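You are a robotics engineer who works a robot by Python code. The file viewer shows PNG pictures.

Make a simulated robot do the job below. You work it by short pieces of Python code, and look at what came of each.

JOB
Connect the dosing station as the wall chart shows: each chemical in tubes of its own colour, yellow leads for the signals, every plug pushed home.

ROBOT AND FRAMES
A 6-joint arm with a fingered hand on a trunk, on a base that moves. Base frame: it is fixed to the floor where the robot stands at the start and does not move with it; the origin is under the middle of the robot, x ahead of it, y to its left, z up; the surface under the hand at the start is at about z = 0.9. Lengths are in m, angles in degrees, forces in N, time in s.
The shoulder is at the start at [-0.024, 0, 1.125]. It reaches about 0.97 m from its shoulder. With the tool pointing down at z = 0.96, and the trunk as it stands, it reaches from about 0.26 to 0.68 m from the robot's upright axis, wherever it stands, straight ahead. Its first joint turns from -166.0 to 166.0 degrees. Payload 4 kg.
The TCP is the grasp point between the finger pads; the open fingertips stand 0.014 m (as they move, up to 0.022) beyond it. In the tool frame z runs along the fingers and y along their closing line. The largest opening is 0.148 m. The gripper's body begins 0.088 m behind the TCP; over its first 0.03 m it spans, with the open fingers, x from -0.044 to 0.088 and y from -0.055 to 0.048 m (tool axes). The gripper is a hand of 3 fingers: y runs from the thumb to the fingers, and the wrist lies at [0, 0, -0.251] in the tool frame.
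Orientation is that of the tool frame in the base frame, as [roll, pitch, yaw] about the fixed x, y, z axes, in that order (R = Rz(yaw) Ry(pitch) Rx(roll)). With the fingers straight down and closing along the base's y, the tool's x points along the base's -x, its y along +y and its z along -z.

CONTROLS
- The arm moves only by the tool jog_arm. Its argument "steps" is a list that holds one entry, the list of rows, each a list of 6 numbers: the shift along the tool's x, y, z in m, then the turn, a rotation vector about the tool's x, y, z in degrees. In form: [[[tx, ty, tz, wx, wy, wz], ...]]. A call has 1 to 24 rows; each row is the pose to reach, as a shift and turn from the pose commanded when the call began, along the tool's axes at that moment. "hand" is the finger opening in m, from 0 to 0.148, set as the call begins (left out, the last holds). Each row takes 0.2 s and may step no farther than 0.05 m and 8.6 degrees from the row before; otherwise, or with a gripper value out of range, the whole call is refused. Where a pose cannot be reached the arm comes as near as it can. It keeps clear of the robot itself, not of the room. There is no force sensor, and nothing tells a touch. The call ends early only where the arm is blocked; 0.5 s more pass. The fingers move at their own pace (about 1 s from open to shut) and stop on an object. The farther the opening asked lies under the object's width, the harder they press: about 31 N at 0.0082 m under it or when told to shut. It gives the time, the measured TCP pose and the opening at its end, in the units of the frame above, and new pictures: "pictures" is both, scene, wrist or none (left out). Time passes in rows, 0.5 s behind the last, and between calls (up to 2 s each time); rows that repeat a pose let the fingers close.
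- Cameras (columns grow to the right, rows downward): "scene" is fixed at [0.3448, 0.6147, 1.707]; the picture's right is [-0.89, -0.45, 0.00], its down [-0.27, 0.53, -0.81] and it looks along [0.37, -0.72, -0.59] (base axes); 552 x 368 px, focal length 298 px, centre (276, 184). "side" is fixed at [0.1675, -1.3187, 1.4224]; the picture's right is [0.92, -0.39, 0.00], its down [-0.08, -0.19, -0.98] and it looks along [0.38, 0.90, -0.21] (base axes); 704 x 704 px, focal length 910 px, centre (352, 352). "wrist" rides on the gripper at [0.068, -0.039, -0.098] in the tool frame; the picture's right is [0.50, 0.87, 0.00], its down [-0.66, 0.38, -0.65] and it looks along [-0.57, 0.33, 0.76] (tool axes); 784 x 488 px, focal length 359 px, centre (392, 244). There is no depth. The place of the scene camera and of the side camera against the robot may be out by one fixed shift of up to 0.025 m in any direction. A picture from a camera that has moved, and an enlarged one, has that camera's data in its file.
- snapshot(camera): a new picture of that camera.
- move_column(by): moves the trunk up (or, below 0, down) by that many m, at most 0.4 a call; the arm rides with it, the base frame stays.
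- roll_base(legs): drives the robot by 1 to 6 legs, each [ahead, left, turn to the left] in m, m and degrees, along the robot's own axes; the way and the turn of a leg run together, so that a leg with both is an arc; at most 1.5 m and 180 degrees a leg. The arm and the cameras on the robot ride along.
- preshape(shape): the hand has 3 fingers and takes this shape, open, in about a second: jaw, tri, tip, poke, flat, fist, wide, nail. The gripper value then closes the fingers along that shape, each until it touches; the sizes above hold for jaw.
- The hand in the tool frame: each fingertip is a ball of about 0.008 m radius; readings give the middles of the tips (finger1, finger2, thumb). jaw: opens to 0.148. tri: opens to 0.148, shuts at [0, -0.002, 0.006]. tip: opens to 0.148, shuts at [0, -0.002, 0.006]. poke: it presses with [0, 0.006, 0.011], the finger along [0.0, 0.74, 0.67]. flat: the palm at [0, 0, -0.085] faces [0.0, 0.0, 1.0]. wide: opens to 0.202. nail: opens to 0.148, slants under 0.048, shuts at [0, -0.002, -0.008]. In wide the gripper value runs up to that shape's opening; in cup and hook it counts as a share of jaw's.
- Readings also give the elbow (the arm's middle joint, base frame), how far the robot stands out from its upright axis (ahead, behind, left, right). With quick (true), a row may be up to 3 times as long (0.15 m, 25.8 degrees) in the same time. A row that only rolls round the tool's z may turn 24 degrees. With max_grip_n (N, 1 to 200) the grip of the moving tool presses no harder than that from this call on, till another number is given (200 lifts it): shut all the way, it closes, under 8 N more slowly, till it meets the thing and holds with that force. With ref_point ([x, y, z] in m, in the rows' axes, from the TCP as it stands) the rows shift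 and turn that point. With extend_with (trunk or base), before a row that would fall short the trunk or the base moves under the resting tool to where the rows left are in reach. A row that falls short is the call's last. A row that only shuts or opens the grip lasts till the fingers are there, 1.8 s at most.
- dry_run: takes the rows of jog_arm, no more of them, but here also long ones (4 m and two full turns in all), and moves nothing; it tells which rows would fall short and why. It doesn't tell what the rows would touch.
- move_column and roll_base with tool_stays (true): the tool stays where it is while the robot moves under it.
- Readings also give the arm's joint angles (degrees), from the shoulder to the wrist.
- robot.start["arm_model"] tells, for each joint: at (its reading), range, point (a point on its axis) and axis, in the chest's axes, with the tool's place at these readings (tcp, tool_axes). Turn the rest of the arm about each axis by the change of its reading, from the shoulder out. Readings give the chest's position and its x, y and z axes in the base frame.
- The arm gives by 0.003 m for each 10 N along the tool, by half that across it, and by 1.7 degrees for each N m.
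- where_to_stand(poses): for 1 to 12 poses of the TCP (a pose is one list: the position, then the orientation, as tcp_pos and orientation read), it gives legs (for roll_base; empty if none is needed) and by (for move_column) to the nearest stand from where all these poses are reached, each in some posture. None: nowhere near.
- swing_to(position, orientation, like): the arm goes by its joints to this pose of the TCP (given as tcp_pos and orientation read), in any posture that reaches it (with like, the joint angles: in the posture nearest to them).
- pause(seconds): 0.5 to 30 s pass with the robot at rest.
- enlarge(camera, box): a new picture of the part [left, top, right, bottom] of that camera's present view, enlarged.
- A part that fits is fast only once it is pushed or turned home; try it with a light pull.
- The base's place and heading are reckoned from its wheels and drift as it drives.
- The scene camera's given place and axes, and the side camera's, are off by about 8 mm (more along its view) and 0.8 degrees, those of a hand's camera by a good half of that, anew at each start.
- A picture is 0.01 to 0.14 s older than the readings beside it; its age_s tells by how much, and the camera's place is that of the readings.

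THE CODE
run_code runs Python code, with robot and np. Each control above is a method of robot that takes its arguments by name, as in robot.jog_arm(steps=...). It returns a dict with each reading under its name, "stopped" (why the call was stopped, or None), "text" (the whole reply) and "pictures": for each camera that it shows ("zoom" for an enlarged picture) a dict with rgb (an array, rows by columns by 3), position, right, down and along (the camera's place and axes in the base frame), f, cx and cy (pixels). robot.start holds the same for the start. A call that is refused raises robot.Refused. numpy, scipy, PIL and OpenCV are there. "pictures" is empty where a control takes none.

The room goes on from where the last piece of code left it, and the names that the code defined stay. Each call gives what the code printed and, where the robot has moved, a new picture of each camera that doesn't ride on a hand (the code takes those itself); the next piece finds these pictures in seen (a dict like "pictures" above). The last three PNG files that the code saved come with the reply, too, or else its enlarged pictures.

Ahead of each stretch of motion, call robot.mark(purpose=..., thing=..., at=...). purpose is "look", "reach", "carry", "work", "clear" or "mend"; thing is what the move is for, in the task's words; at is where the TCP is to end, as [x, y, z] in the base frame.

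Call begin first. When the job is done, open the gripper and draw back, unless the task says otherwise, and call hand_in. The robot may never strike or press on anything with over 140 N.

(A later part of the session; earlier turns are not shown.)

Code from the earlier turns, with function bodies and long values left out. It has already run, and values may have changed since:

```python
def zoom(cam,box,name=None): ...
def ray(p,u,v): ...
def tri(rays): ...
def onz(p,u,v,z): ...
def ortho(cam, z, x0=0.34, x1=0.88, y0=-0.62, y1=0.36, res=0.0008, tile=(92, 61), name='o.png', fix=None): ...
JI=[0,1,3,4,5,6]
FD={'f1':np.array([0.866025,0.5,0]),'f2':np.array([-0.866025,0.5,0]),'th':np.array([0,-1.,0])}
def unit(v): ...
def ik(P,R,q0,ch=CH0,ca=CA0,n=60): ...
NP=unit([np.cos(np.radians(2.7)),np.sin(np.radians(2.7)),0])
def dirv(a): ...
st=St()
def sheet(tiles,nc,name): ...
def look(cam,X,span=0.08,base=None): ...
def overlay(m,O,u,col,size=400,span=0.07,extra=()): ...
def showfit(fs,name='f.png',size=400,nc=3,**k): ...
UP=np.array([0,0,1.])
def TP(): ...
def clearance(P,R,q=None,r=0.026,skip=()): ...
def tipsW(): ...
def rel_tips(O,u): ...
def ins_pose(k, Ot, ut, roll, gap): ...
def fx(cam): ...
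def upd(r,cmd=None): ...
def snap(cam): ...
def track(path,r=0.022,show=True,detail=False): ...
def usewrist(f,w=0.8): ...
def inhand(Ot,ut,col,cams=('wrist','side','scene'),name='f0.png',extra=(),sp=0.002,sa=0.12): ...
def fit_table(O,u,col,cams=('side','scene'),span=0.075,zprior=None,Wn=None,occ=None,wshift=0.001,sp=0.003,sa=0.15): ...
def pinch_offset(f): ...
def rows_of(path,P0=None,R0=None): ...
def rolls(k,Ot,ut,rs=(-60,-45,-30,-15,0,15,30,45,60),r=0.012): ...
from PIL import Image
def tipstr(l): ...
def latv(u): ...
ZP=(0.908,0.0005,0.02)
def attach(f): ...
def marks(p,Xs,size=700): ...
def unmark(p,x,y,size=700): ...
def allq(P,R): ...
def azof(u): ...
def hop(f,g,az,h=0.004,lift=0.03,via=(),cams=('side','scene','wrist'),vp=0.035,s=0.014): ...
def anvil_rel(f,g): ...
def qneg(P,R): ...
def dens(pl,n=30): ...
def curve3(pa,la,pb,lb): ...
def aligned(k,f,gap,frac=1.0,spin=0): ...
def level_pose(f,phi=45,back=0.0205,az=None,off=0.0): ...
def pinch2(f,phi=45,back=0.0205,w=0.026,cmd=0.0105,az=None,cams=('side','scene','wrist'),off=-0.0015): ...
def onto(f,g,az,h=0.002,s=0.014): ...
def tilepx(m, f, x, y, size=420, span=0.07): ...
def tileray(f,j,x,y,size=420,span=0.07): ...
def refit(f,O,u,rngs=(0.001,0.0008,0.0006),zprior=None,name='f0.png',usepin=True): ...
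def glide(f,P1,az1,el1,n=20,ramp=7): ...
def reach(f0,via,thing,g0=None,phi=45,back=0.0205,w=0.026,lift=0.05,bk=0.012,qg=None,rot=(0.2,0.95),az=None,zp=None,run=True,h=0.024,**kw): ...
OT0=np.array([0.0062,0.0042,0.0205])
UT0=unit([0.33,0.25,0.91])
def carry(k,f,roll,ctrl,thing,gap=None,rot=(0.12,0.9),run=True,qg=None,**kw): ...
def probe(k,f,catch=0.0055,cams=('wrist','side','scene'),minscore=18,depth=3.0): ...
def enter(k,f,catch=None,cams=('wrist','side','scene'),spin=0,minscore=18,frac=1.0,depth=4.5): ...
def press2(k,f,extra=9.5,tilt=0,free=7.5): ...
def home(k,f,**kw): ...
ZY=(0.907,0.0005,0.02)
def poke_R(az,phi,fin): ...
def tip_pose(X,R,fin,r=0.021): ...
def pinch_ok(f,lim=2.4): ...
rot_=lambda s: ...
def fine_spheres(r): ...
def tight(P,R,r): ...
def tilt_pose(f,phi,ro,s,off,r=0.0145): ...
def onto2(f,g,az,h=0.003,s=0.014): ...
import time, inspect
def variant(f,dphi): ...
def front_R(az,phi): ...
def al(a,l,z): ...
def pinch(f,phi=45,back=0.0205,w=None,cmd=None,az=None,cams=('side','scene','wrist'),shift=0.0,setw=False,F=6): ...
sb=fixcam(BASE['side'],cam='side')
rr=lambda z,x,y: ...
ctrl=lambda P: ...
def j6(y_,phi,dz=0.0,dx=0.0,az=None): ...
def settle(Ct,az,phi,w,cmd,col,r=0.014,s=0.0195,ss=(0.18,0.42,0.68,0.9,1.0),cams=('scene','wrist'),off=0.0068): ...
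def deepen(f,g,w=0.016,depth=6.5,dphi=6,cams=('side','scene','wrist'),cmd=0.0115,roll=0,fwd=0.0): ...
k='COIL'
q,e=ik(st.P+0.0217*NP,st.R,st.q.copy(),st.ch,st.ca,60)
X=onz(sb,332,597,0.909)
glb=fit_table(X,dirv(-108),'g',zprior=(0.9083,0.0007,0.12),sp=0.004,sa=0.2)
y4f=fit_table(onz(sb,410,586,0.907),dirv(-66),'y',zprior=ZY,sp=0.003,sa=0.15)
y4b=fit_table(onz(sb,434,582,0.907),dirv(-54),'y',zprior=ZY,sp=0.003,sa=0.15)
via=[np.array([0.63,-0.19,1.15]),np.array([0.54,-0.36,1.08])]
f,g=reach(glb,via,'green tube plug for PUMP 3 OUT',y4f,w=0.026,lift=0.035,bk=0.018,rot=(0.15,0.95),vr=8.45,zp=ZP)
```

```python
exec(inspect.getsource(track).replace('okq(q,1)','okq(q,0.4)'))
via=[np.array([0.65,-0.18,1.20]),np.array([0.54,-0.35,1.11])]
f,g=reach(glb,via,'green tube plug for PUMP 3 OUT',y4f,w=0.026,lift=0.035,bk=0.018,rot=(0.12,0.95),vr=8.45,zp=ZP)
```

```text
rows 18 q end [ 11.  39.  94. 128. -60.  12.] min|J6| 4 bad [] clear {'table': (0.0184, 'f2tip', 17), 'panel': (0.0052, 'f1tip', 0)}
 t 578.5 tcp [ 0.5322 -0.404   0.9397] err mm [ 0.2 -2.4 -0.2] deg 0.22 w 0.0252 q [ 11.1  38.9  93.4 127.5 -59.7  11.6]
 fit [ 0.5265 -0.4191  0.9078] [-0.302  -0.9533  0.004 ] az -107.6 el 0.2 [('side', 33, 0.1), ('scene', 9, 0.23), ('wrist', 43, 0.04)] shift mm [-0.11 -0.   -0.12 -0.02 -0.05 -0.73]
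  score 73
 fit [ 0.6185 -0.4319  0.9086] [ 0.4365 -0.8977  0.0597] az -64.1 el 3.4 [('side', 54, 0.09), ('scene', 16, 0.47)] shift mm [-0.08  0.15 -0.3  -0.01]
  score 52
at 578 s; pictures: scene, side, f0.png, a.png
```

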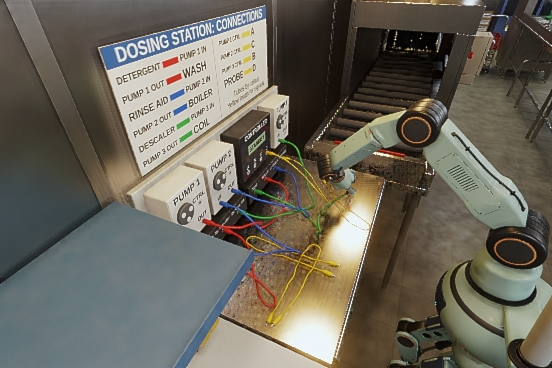

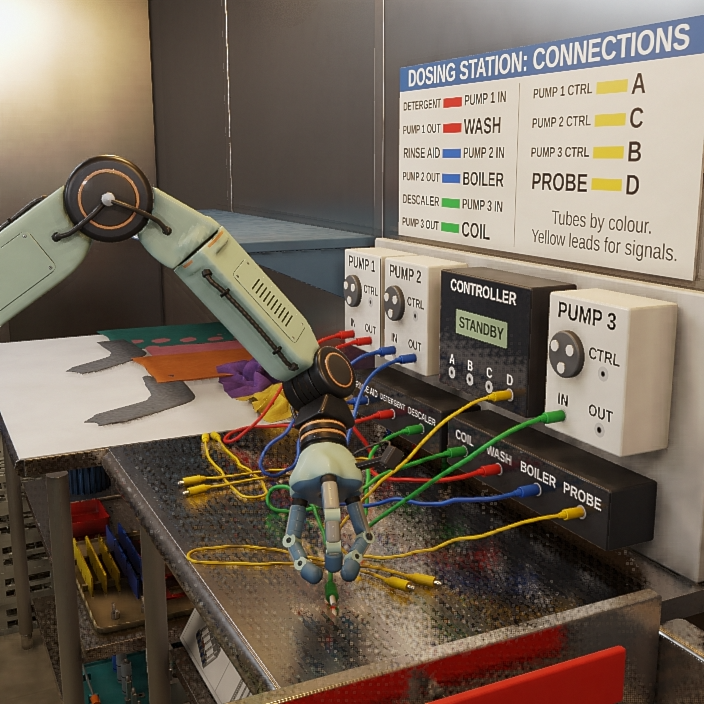

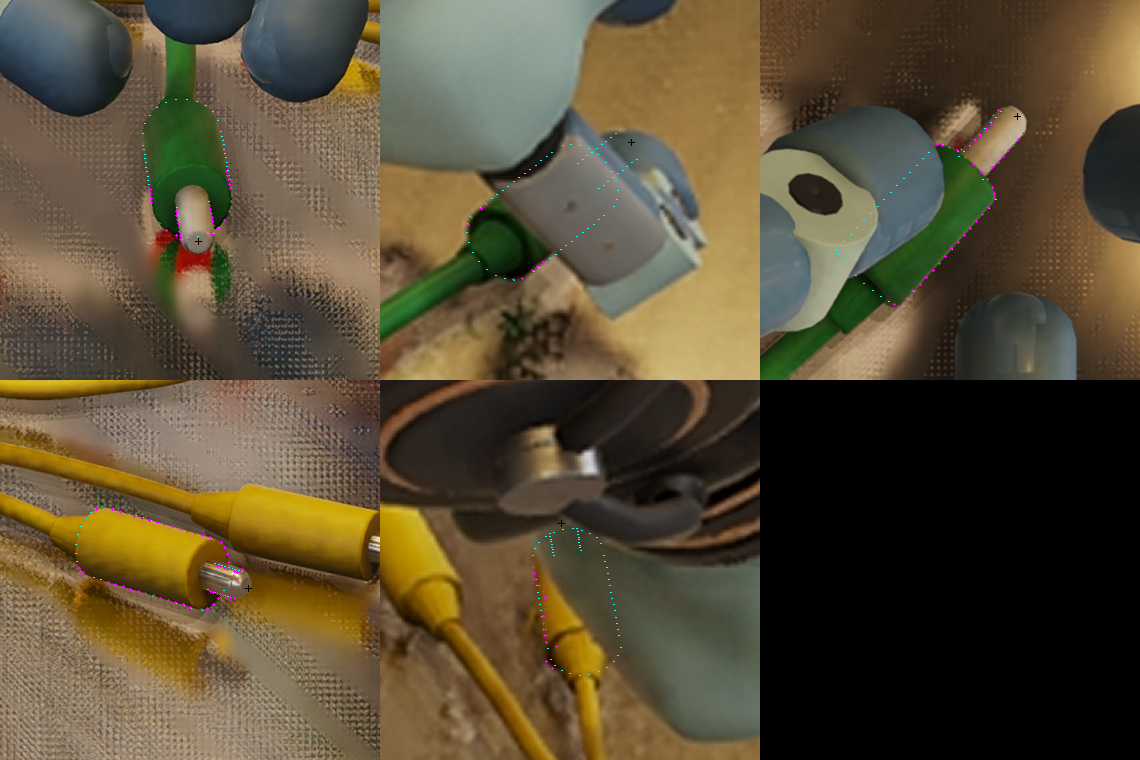

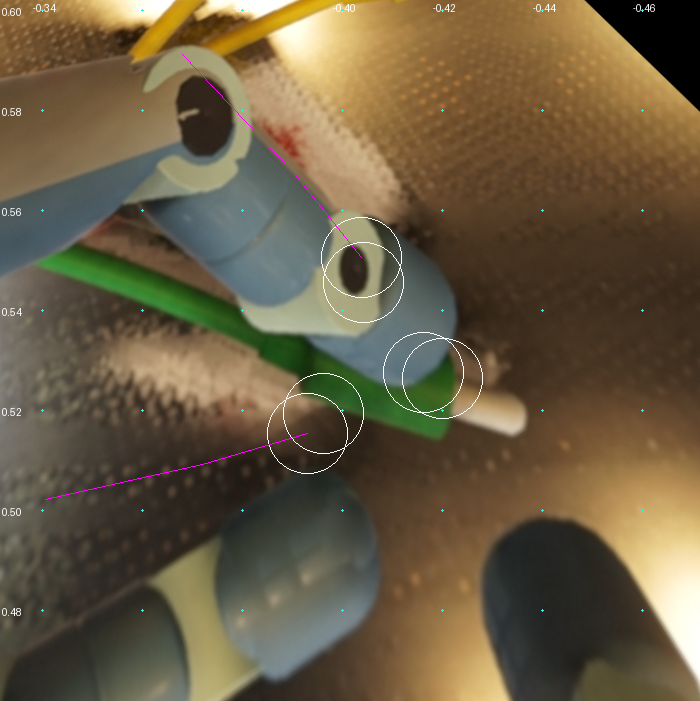

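```python
g=fit_table(np.array([0.6195,-0.4305,0.9068]),dirv(-65),'y',cams=('side',),zprior=(0.9068,0.00015,0.008),sp=0.001,sa=0.05)
showfit([g],'a.png',380,1)
usewrist(f,0.6)
f=pinch(f,w=0.026,az=azof(f['u'])-1,cams=('side','wrist'))
if pinch_offset(f)[0]<1.7:
    robot.mark(purpose='carry',thing='green tube plug: rest it on a yellow plug for a deeper grip',at=list(map(float,onto(f,g,azof(g['u']),s=0.017)[0])))
    f=hop(f,g,azof(g['u'])-2,h=0.005,lift=0.03,s=0.017,vp=0.045,cams=('side','wrist'))
```

```text
fit [ 0.6207 -0.4288  0.9068] [ 0.5276 -0.8495  0.0035] az -58.2 el 0.2 [('side', 51, 0.08)] shift mm [-0.   -0.01]
  score 45
 t 579.5 tcp [ 0.5322 -0.401   0.9205] err mm [0.  0.4 0.9] deg 0.26 w 0.025 q [ 10.8  41.3  92.5 127.6 -59.7  13.7]
  open [[-0.3, -0.2, 23.2], [-22.9, -18.9, 1.9], [-22.1, 17.1, 1.5]]
 t 580.6 tcp [ 0.5327 -0.4014  0.9182] err mm [-0.4 -0.   0.7] deg 0.05 w 0.016 q [ 10.8  41.7  92.2 127.5 -59.6  13.8]
f1 r  9.0 t  0.8 z  4.3 | f2 r 15.1 t -1.1 z  5.3 | th r 14.0 t -1.1 z  4.5 [0.9216 0.9099 0.9094]
 fit [ 0.5264 -0.4198  0.9079] [-0.2959 -0.9544  0.0389] az -107.2 el 2.2 [('side', 40, 0.09), ('wrist', 17, 0.07)] shift mm [-0.21 -0.09 -0.32 -0.53]
  score 56
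[[-9.6, -0.4, 14.0], [-20.5, -13.0, 2.7], [-21.6, 12.2, 2.3]] (np.float64(2.514556457744067), np.float64(-21.06241963186367))
at 581 s; pictures: scene, side, a.png, f0.png
```

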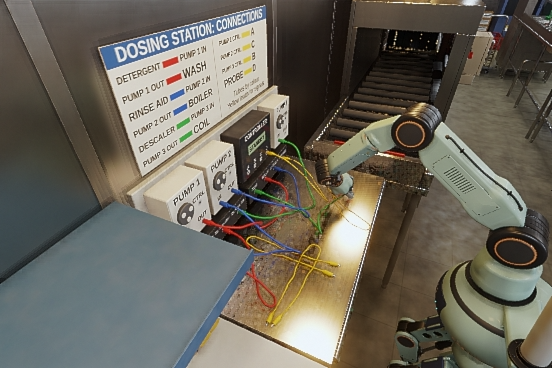

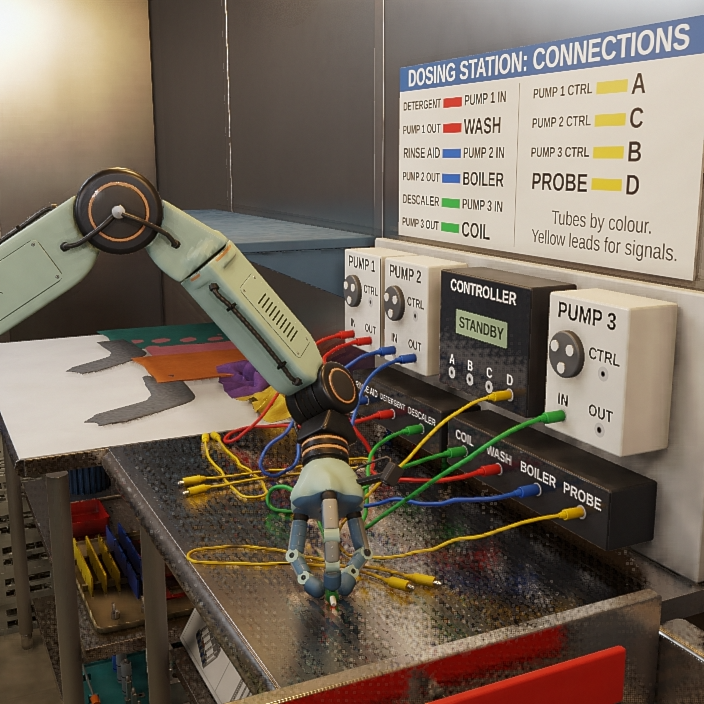

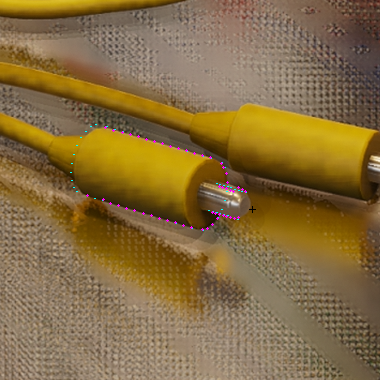

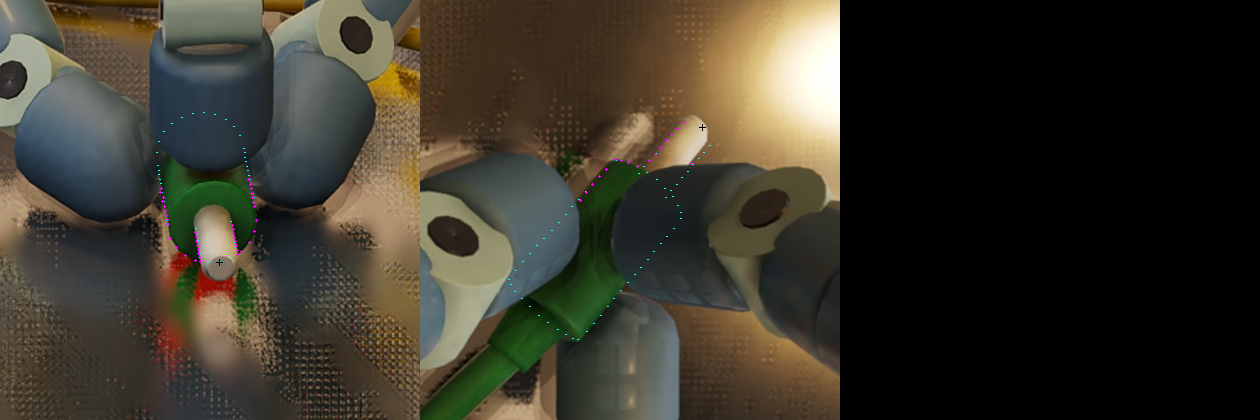

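```python
g=dict(g,O=np.array([0.6202,-0.4298,0.9068]),u=dirv(-61))
f=dict(f,u=dirv(azof(f['u'])));f['O'][2]=0.908;attach(f)
robot.mark(purpose='carry',thing='green tube plug: rest it on a yellow plug for a deeper grip',at=list(map(float,onto(f,g,azof(g['u']),s=0.017)[0])))
f=hop(f,g,-63,h=0.005,lift=0.03,s=0.017,vp=0.045,cams=('side','wrist'))
```

```text
rows 8 q end [ 15.  35. 103.  93. -31.   7.] min|J6| 31 bad [] clear {'table': (0.0089, 'f2tip', 0)}
 t 582.6 tcp [ 0.6124 -0.4165  0.9361] err mm [-0.8 -0.3 -0.1] deg 0.44 w 0.0129 q [ 14.7  34.9 103.3  93.5 -31.    7.2]
f1 r  5.7 t -0.1 z  2.1 | f2 r 15.0 t -0.7 z  5.2 | th r 14.3 t -0.3 z  5.6 [0.9387 0.9275 0.927 ]
 fit [ 0.6197 -0.4338  0.9224] [ 0.3601 -0.9304 -0.0691] az -68.8 el -4.0 [('side', 27, 0.11), ('wrist', 16, 0.09)] shift mm [-0.61 -0.04  0.02 -0.11]
 in hand [0.0027 0.0026 0.023 ] [0.5277 0.3949 0.752 ] phi 41.2 tips [[-14.4, -0.1, 15.3], [-19.2, -13.9, 3.8], [-21.3, 11.5, 3.1]] score 45
(np.float64(3.4350855159196723), np.float64(-20.256070541194067)) anvil rel [-16.8   0.4   2.9  -7.8]
at 583 s; pictures: scene, side, f1.png
```

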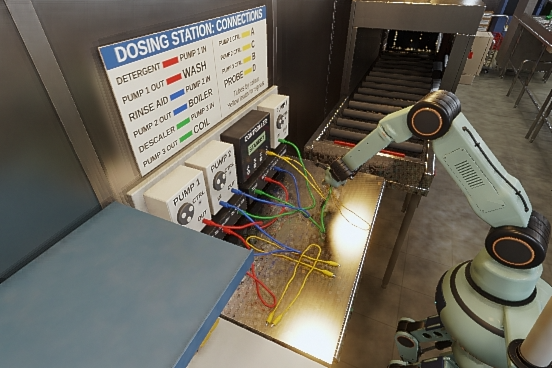

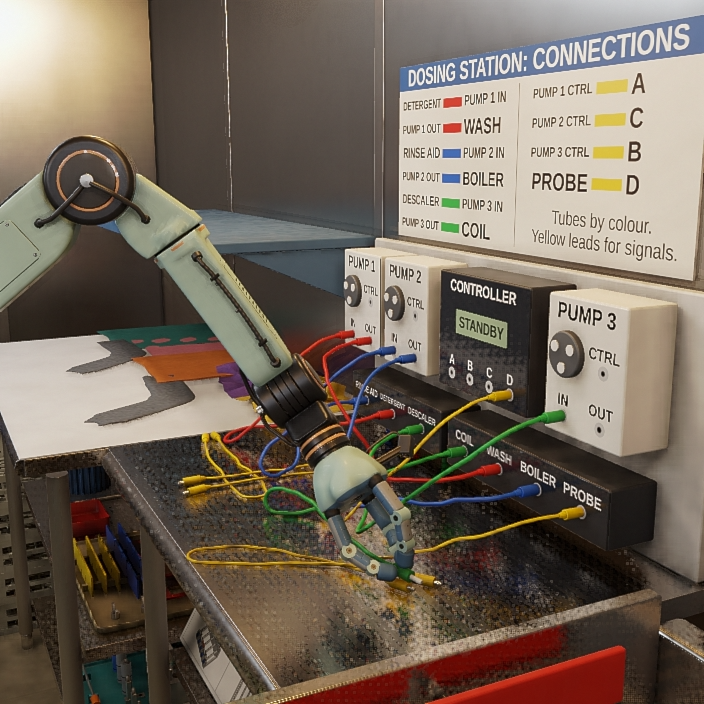

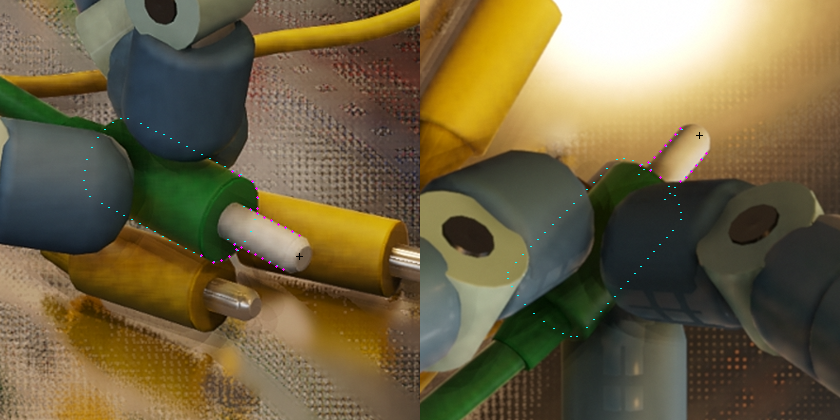

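```python
robot.mark(purpose='reach',thing='green tube plug (deeper grip)',at=list(map(float,st.P-0.012*UP)))
f=deepen(f,g,w=0.018,depth=8.4,dphi=23,fwd=-0.5,cams=('side','wrist'))
```

```text
q end [  8.6  44.2 108.   66.1 -57.1  38.9]
f1 r 12.5 t -0.6 z  4.5 | f2 r 16.9 t -1.0 z  6.5 | th r 16.5 t -0.6 z  6.6 0.0169 584.1
f1 r 12.0 t -1.2 z  5.3 | f2 r 15.0 t -0.6 z  5.0 | th r 14.2 t  0.5 z  5.1 0.0153 585.1 [0.9318 0.9146 0.9142]
 fit [ 0.6211 -0.4368  0.9212] [ 0.367  -0.9302 -0.0039] az -68.5 el -0.2 [('side', 29, 0.11), ('wrist', 8, 0.03)] shift mm [ 0.11 -0.03 -0.    0.02]
 in hand [0.0059 0.0075 0.0262] [0.2803 0.2446 0.9282] phi 21.8 tips [[-18.6, 3.7, 10.5], [-24.8, -11.7, -6.7], [-26.4, 14.0, -7.1]] score 45
(np.float64(-6.1198813334515), np.float64(-25.62574341474017)) anvil rel [-18.9   0.8   0.4  -7.5]
at 585 s; pictures: scene, side, f1.png
```

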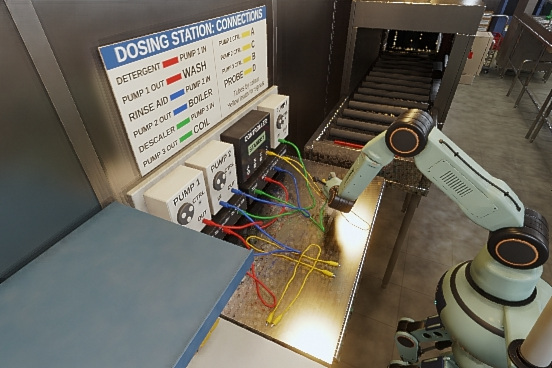

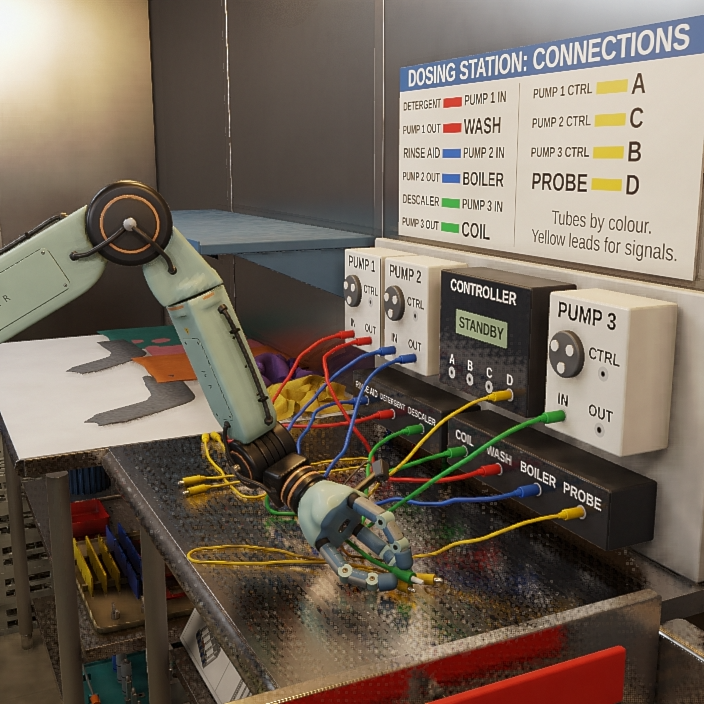

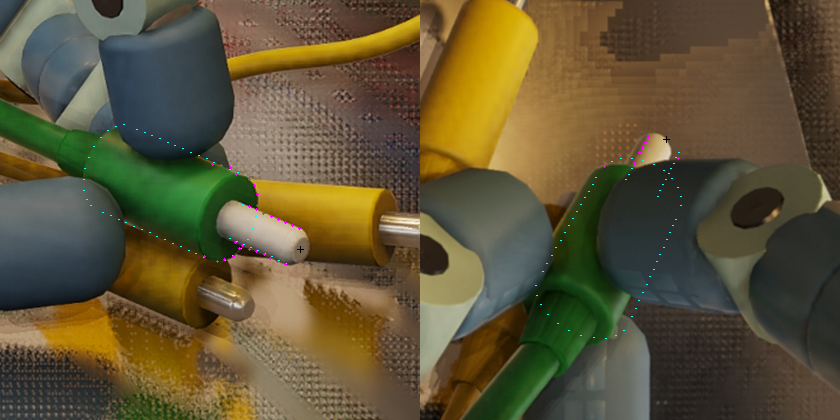

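```python
uh=unit([f['u'][0],f['u'][1],0]);lt=latv(uh);P0=st.P.copy();R0=st.R.copy()
robot.mark(purpose='mend',thing='green tube plug: move the grip off its rear edge',at=list(map(float,P0+0.0065*uh)))
path=[(P0+1e-3*(6.8*s*uh-1.0*s*lt+0.4*np.sin(np.pi*s)*UP),R0) for s in (0.35,0.8,1.0)]
r=robot.jog_arm(steps=[rows_of(path)],hand=0.019,max_grip_n=3);print(tipstr(r),r['width'],r['time'])
r=robot.jog_arm(steps=[[list(map(float,np.r_[R0.T@(-d*UP),0,0,0])) for d in (0.0003,0.0005)]],hand=0.0115,max_grip_n=6);upd(r)
print(tipstr(st.r),st.r['width'],st.r['time'],np.round(tipsW()[:,2],4))
f=inhand(st.R.T@(f['O']+0.001*uh-st.P),st.R.T@uh,'g',cams=('side','wrist'),name='f1.png');print(pinch_offset(f),'anvil rel',anvil_rel(f,g))
```

```text
f1 r 18.3 t -0.4 z  5.3 | f2 r 18.1 t -0.6 z  6.5 | th r 17.6 t  0.2 z  6.2 0.0183 586.1
f1 r 15.1 t  0.1 z  5.6 | f2 r 12.7 t  1.1 z  4.0 | th r 13.6 t  0.2 z  4.3 0.0183 587.1 [0.9326 0.9127 0.9126]
 fit [ 0.62   -0.4376  0.9173] [ 0.3014 -0.9446 -0.13  ] az -72.3 el -7.5 [('side', 30, 0.09), ('wrist', 9, 0.08)] shift mm [-0.3   0.01 -0.   -0.05]
 in hand [0.0032 0.0035 0.0205] [0.1455 0.2369 0.9606] phi 16.1 tips [[-11.9, 0.4, 13.8], [-17.6, -11.8, -7.0], [-20.1, 10.4, -7.3]] score 40
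(np.float64(-7.154936152696131), np.float64(-18.805024954936233)) anvil rel [-11.6  -0.3  -1.2 -11.3]
at 587 s; pictures: scene, side, f1.png
```

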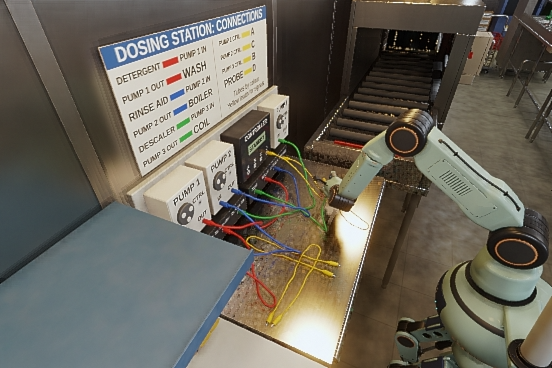

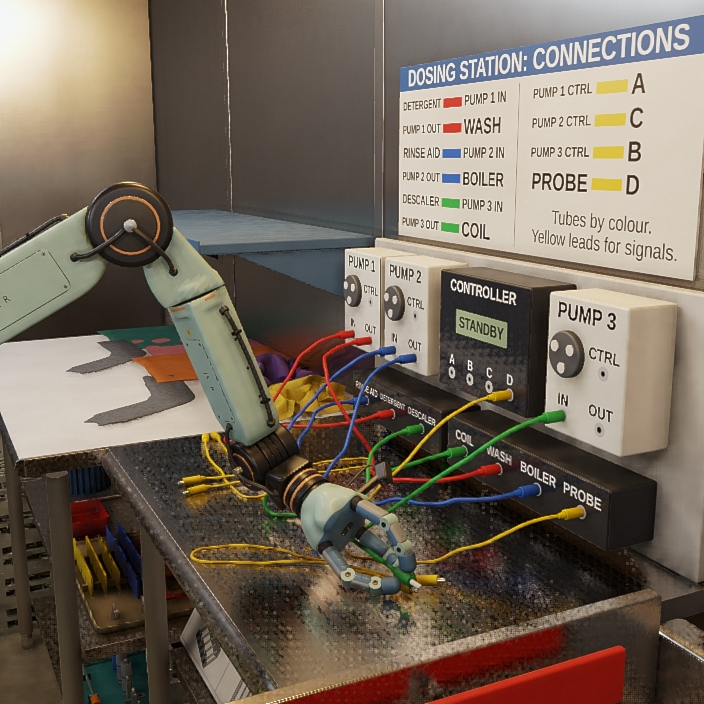

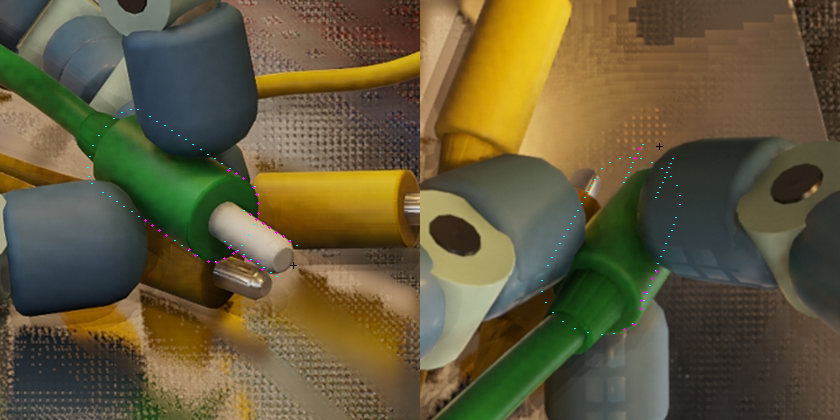

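```python
Wn=snap('wrist');O=f['O']
zw=look('wrist',O-0.012*f['u'],0.08,Wn);zs=look('side',O-0.008*f['u'],0.07)
sheet([marks(zs,list(tipsW()),700),marks(zw,list(tipsW()),700)],2,'a.png')
```

```text
at 587 s; pictures: a.png
```

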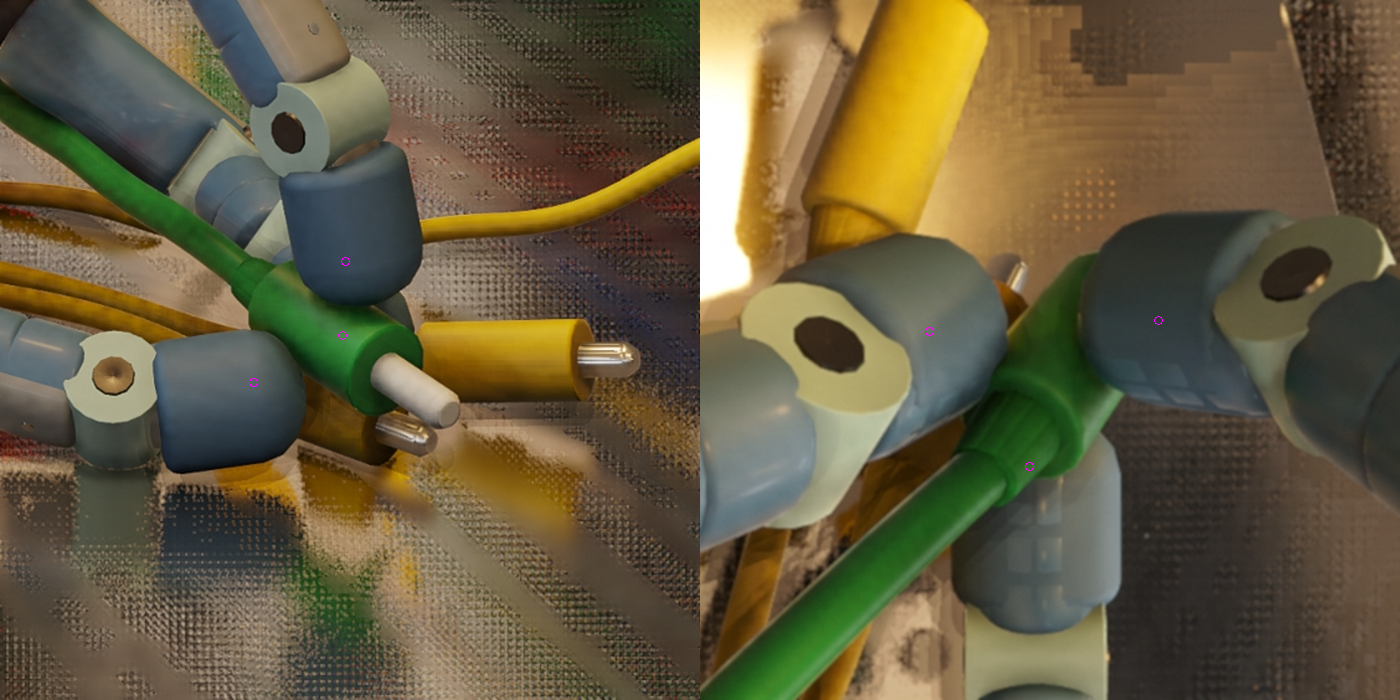

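```python
r7=lambda z,x,y:ray(z,*unmark(z,x,y,700))
Xb,e=tri([r7(zs,243,276),r7(zw,285,476)]);Xr,e2=tri([r7(zs,277,299),r7(zw,332,422)]);print(Xb,Xr,e,e2,unit(Xr-Xb),np.linalg.norm(Xr-Xb))
o,d=r7(zs,450,411);ts=np.linspace(0.9,1.2,3000);Xs=o+ts[:,None]*d;ds=np.linalg.norm(Xs-Xr,axis=1);i=np.argmin(ds);j=np.argmin(np.abs(ds[:i]-0.043));Xp=Xs[j];u=unit(Xp-Xr);print(Xp,u,azof(u),np.degrees(np.arcsin(u[2])))
fz=refit(f,Xr+0.026*u,u,rngs=(0.0008,0.0006,0.0005));print(fz['Ot'],fz['ut'],np.degrees(np.arccos(fz['ut'][2])),azof(fz['u']),np.degrees(np.arcsin(fz['u'][2])))
```

```text
[ 0.6102 -0.4053  0.9214] [ 0.6117 -0.4152  0.9216] [np.float64(1.479998957929322e-05), np.float64(1.479998957915085e-05)] [np.float64(0.00016696714343565839), np.float64(0.00016696714343555091)] [ 0.1456 -0.9893  0.0123] 0.00999753604525576
[ 0.6209 -0.4571  0.9197] [ 0.2146 -0.9757 -0.0438] -77.59298350753157 -2.51306914203386
 fit [ 0.6202 -0.4367  0.9172] [ 0.1948 -0.9802 -0.0355] az -78.8 el -2.0 [('side', 34, 0.06), ('wrist', 1, 0.0)] shift mm [-0. -0. -0. -0.]
[[-9.7, -1.1, 15.0], [-15.9, -14.1, -5.2], [-20.9, 7.7, -5.4]] (np.float64(-5.000831387969267), np.float64(-18.391948683917736))
[0.0033 0.0029 0.0199] [0.1576 0.3753 0.9134] 24.021340275421814 -78.76010074123967 -2.0364636086958314
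at 587 s; pictures: f0.png
```

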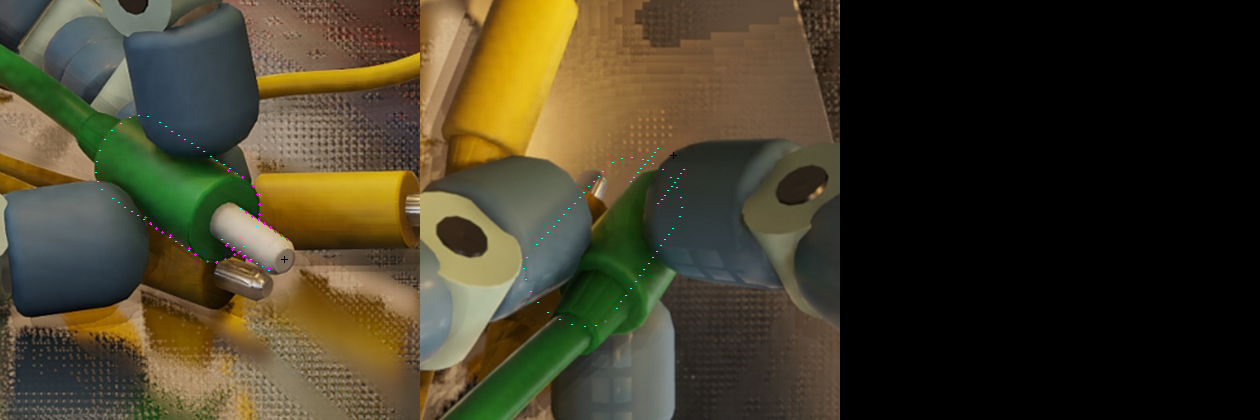

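```python
for dz in (0,-0.1):
    u_=unit(u+np.array([0,0,dz]));o,d=r7(zs,450,411)
O_=Xr+0.026*u
def over(O_,u_,name='f0.png'):
    tl=[overlay(m,O_,u_,'g',420) for m in fz['ms']];sheet(tl,len(tl),name);print(rel_tips(O_,u_),np.round(st.R.T@u_,3),np.degrees(np.arccos(st.R[:,2]@u_)))
over(O_,u)
print(np.round(tipsW(),4),azof(st.R[:,2]),np.degrees(np.arcsin(st.R[2,2])))
```

```text
[[-12.8, 2.8, 11.6], [-19.1, -10.1, -8.6], [-23.6, 11.8, -8.8]] [0.163 0.355 0.921] 23.000305133704188
[[ 0.6173 -0.4279  0.9326]
 [ 0.6032 -0.4237  0.9127]
 [ 0.6236 -0.4145  0.9126]] -65.02817198496632 -22.00540881291832
at 587 s; pictures: f0.png
```

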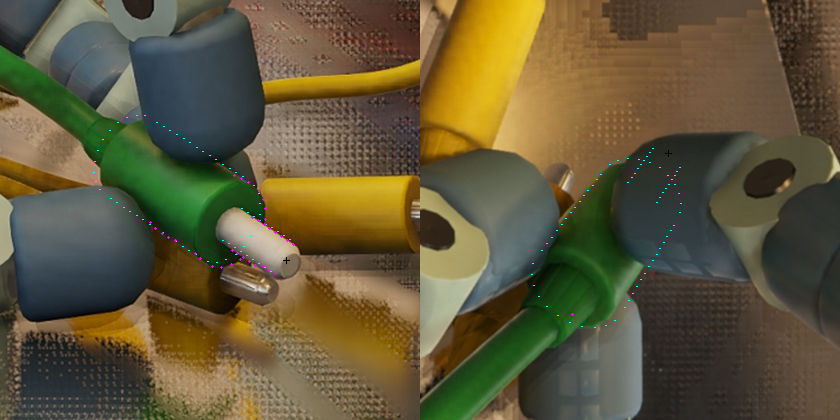

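```python
u_=unit(u+np.array([0,0,-0.03]));f=dict(fz,O=Xr+0.026*u_,u=u_);attach(f);print(f['Ot'],f['ut'])
k='P3O';st.target=k
for ro in (-30,-15,0,15,30,45):
    P,R=ins_pose(k,f['Ot'],f['ut'],ro,0);print(ro,allq(P,R),np.round(R@FD['f1'],2),{a:b for a,b in clearance(P,R,None,0.014).items()})
```

```text
[0.0036 0.0081 0.021 ] [0.1389 0.34   0.9301]
-30 [[35, 57, 50, 90, 48, -50], [35, 57, 50, -90, -48, 130]] [0.28 0.18 0.94] {'panel': (0.0036, 'f1tip'), 'tubeP3I': (0.0252, 'thpip')}
-15 [[34, 53, 56, 91, 41, -67], [34, 53, 56, -89, -41, 113]] [0.27 0.42 0.87] {'panel': (0.0036, 'f1tip'), 'headP3I': (0.0263, 'f1pip')}
0 [[32, 50, 61, 97, 34, -86], [32, 50, 61, -83, -34, 94]] [0.26 0.63 0.74] {'panel': (0.0036, 'f1tip'), 'headP3I': (0.0204, 'f1pip')}
15 [[30, 48, 66, 107, 28, -110], [30, 48, 66, -73, -28, 70]] [0.25 0.8  0.55] {'panel': (0.0036, 'f1tip'), 'headP3I': (0.0192, 'f1pip'), 'tubeP3I': (0.0271, 'cam')}
30 [[29, 47, 70, 125, 25, -140], [29, 47, 70, -55, -25, 40]] [0.24 0.91 0.33] {'panel': (0.0036, 'f1tip'), 'headP3I': (0.0213, 'f1pip'), 'plugP3I': (0.0176, 'f1pip'), 'tubeP3I': (0.0176, 'cam')}
45 [[27, 46, 73, -35, -26, 7]] [0.24 0.97 0.09] {'panel': (0.0036, 'f1tip'), 'headP3I': (0.0286, 'f1pip'), 'plugP3I': (0.0032, 'f1pip'), 'tubeP3I': (0.0053, 'f1pip')}
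at 587 s; pictures: none, as the robot has not moved
```

```python
ctrl=lambda P:[st.P+np.array([0.005,-0.01,0.07]),P-0.10*NP-0.02*TP()-0.01*UP,P-0.04*NP]
f=carry(k,f,-10,ctrl,'green tube plug to PUMP 3 OUT')
Image.open('f0.png').save('a.png')
if f['score']>35 and pinch_offset(f)[0]<-3:
    robot.mark(purpose='work',thing='green tube plug into PUMP 3 OUT',at=list(map(float,aligned(k,f,0.0)[0])))
    f=enter(k,f);print(f['in'])
```

```text
rows 16 q end [ 35.  48.  66. -83. -40. 101.] min|J6| 40 bad [] clear {'table': (0.0103, 'thpip', 0)}
 t 590.8 tcp [ 0.8095 -0.4638  1.0792] err mm [-0.4  0.4 -0.5] deg 0.39 w 0.0184 q [ 34.7  48.1  66.  -82.8 -40.  100.7]
f1 r 13.6 t  0.5 z  5.2 | f2 r 14.8 t  0.6 z  3.9 | th r 13.6 t  0.2 z  4.3
 sock P3O off mm [-0.88  1.48]
 fit [ 0.8338 -0.4617  1.0777] [ 0.9943  0.0882 -0.0601] az 5.1 el -3.4 [('wrist', 21, 0.03), ('side', 24, 0.05), ('scene', 37, 0.19)] shift mm [ 0.04  0.12 -0.02 -0.03 -0.34  0.4 ]
 front face rel mm [-25.84   1.08  -2.72] pin tip [-9.88  1.69 -3.68] yaw 2.2 pitch -3.4 phi 18.1 tips [[-15.8, 6.2, 10.1], [-20.6, -14.5, -2.3], [-24.0, 7.6, -12.0]] score 75
(np.float64(-7.900358354891657), np.float64(-22.29596848048838))
 t 592.1 tcp [ 0.8163 -0.4638  1.08  ] err mm [ 0.1 -0.2 -0.5] deg 0.13 w 0.0184 q [ 33.9  48.3  67.7 -73.7 -39.1  93.3]
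 sock P3O off mm [-0.7   0.98]
 fit [ 0.8405 -0.4631  1.08  ] [0.9993 0.0369 0.0015] az 2.1 el 0.1 [('wrist', 22, 0.11), ('side', 27, 0.05), ('scene', 35, 0.19)] shift mm [ 0.16  0.11 -0.07  0.08 -0.37  0.38]
 front face rel mm [-19.21  -0.6   -0.35] pin tip [-3.21 -0.81 -0.33] yaw -0.8 pitch 0.1 phi 18.2 tips [[-15.7, 6.4, 10.0], [-20.3, -14.4, -2.4], [-23.9, 7.7, -12.2]] score 73
f1 r 13.6 t  0.5 z  5.2 | f2 r 14.8 t  0.6 z  3.9 | th r 13.6 t  0.2 z  4.3 (np.float64(-7.950192513359865), np.float64(-22.143309867926444))
 t 595.9 tcp [ 0.8235 -0.4635  1.0813] err mm [-0.4 -1.   1. ] deg 0.12 w 0.0184 q [ 33.5  49.3  65.6 -74.7 -38.5  94.8]
 fit [ 0.8472 -0.4626  1.0804] [0.9975 0.0706 0.0007] az 4.0 el 0.0 [('wrist', 21, 0.04), ('side', 27, 0.07), ('scene', 35, 0.23)] shift mm [ 0.46 -0.75  0.02  0.04  0.12 -0.06]
 front face rel mm [-12.41  -0.42   0.03] pin tip [ 3.58 -0.09  0.04] yaw 1.2 pitch 0.0 phi 18.0 tips [[-16.2, 7.4, 11.0], [-20.4, -14.0, -1.5], [-23.8, 8.4, -10.5]] score 72
f1 r 13.7 t -0.4 z  4.1 | f2 r 14.8 t  0.6 z  3.9 | th r 13.3 t  0.6 z  3.5 (np.float64(-6.57232116350508), np.float64(-22.084301132797524))
True
at 596 s; pictures: scene, side, a.png, f0.png, f1.png
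```

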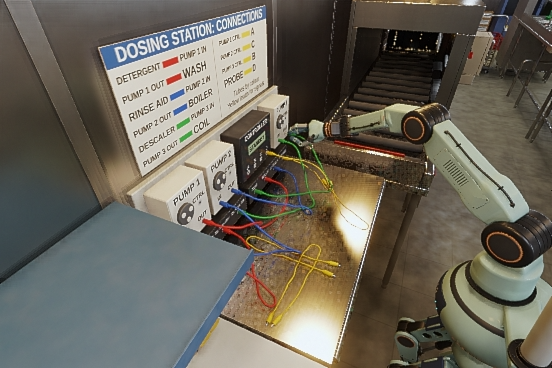

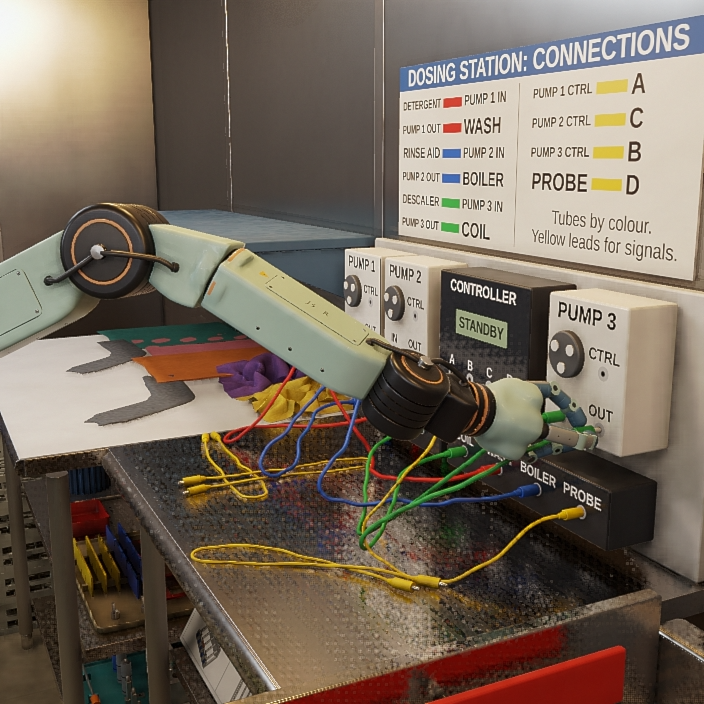

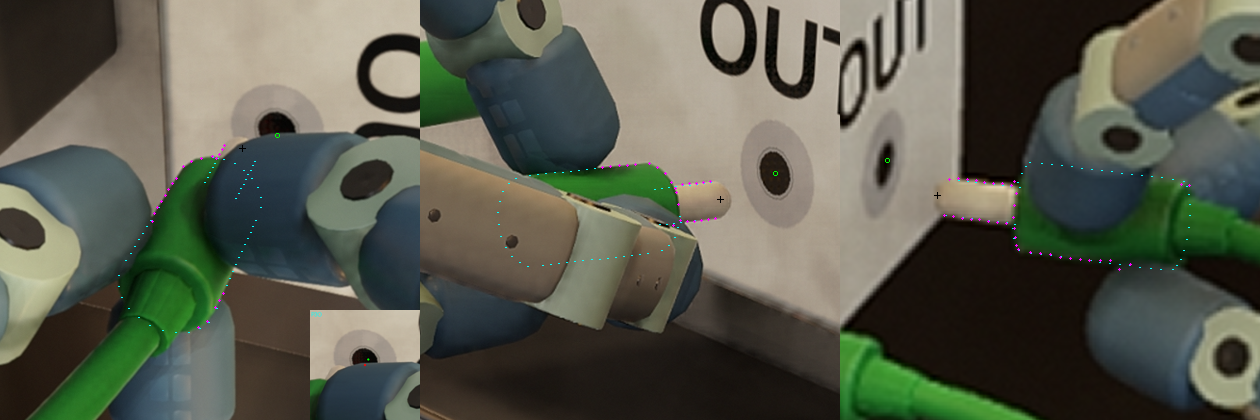

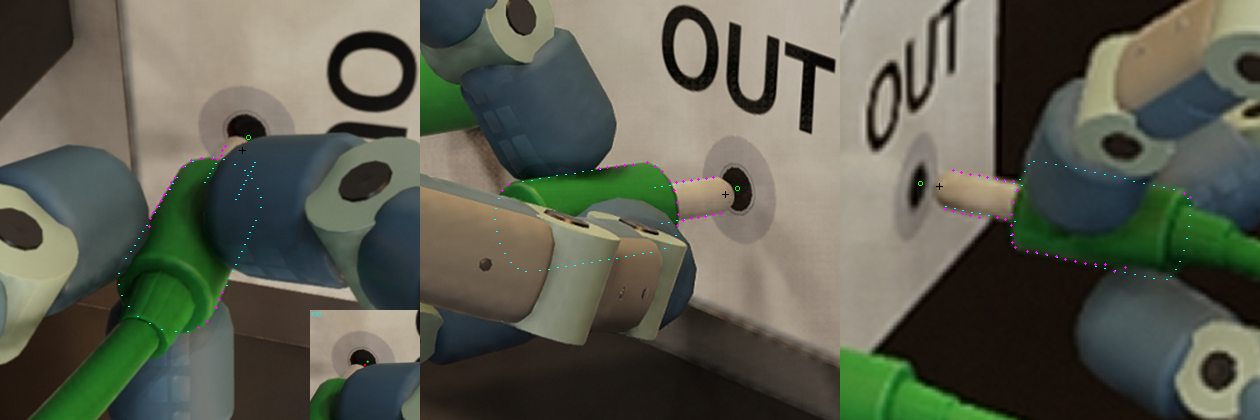

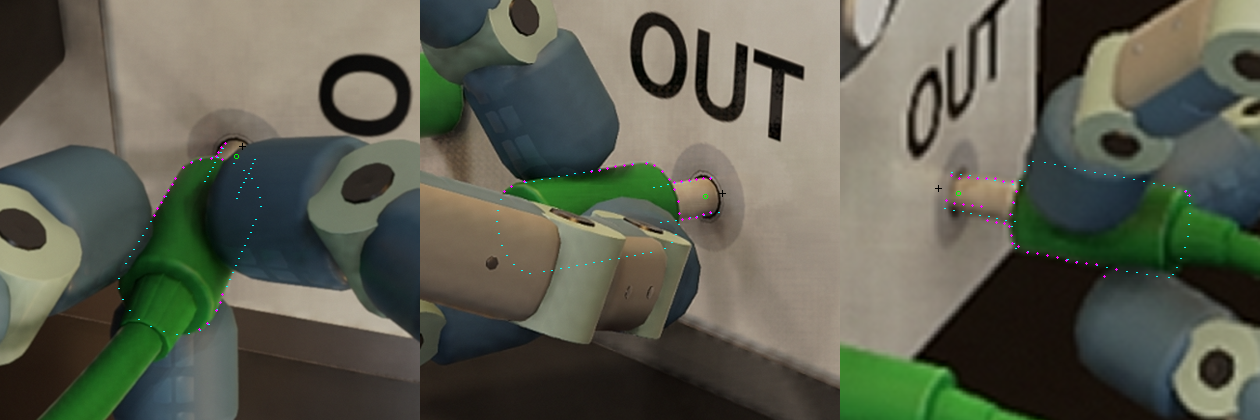

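```python
f=home(k,f,tilt=1.5)
_=ortho('scene',0.904,0.36,0.88,-0.56,0.34,0.0007,name='a.png',fix=fx('scene'))
z=zoom('side',[320,480,520,630],'b.png')
```

```text
t 597.5 tcp [ 0.8381 -0.4613  1.0815] err mm [-7.2  0.9  0.3] deg 0.26 w 0.0177 q [ 32.7  52.   61.3 -74.  -38.2  95.5]
f1 r 12.1 t -1.7 z  3.0 | f2 r 11.1 t  3.1 z  3.7 | th r 11.6 t  0.7 z  4.2
 fit [ 0.8599 -0.4618  1.0805] [ 0.9984  0.0509 -0.023 ] az 2.9 el -1.3 [('wrist', 10, 0.04), ('side', 16, 0.04), ('scene', 16, 0.06)] shift mm [ 0.82  0.33 -0.    0.   -0.01  0.16]
 front face rel mm [ 0.22 -0.26  0.09] pin tip [16.22 -0.24 -0.28] yaw 0.0 pitch -1.3 phi 15.1 tips [[-16.4, 8.7, 9.4], [-18.8, -9.3, -3.9], [-20.2, 8.5, -9.6]] score 46
 t 598.6 tcp [ 0.8349 -0.462   1.0811] err mm [ 8.2 -0.1 -0.4] deg 0.13 w 0.0152 q [ 32.9  51.   63.2 -72.7 -38.5  93.9]
f1 r 14.0 t -0.5 z  5.4 | f2 r 14.1 t  1.6 z  5.4 | th r 14.4 t -0.4 z  4.8
 fit [ 0.8599 -0.4618  1.0803] [0.9997 0.0248 0.0023] az 1.4 el 0.1 [('wrist', 17, 0.06), ('side', 17, 0.04), ('scene', 21, 0.11)] shift mm [ 0.36 -0.56  0.03 -0.    0.16  0.09]
 front face rel mm [ 0.24 -0.31 -0.04] pin tip [16.24 -0.71 -0.01] yaw -1.5 pitch 0.1 phi 16.7 tips [[-16.7, 7.7, 11.0], [-19.8, -13.3, -2.9], [-24.3, 7.9, -12.4]] score 70
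DONE P3O 14
at 599 s; pictures: scene, side, f0.png, a.png, b.png
```

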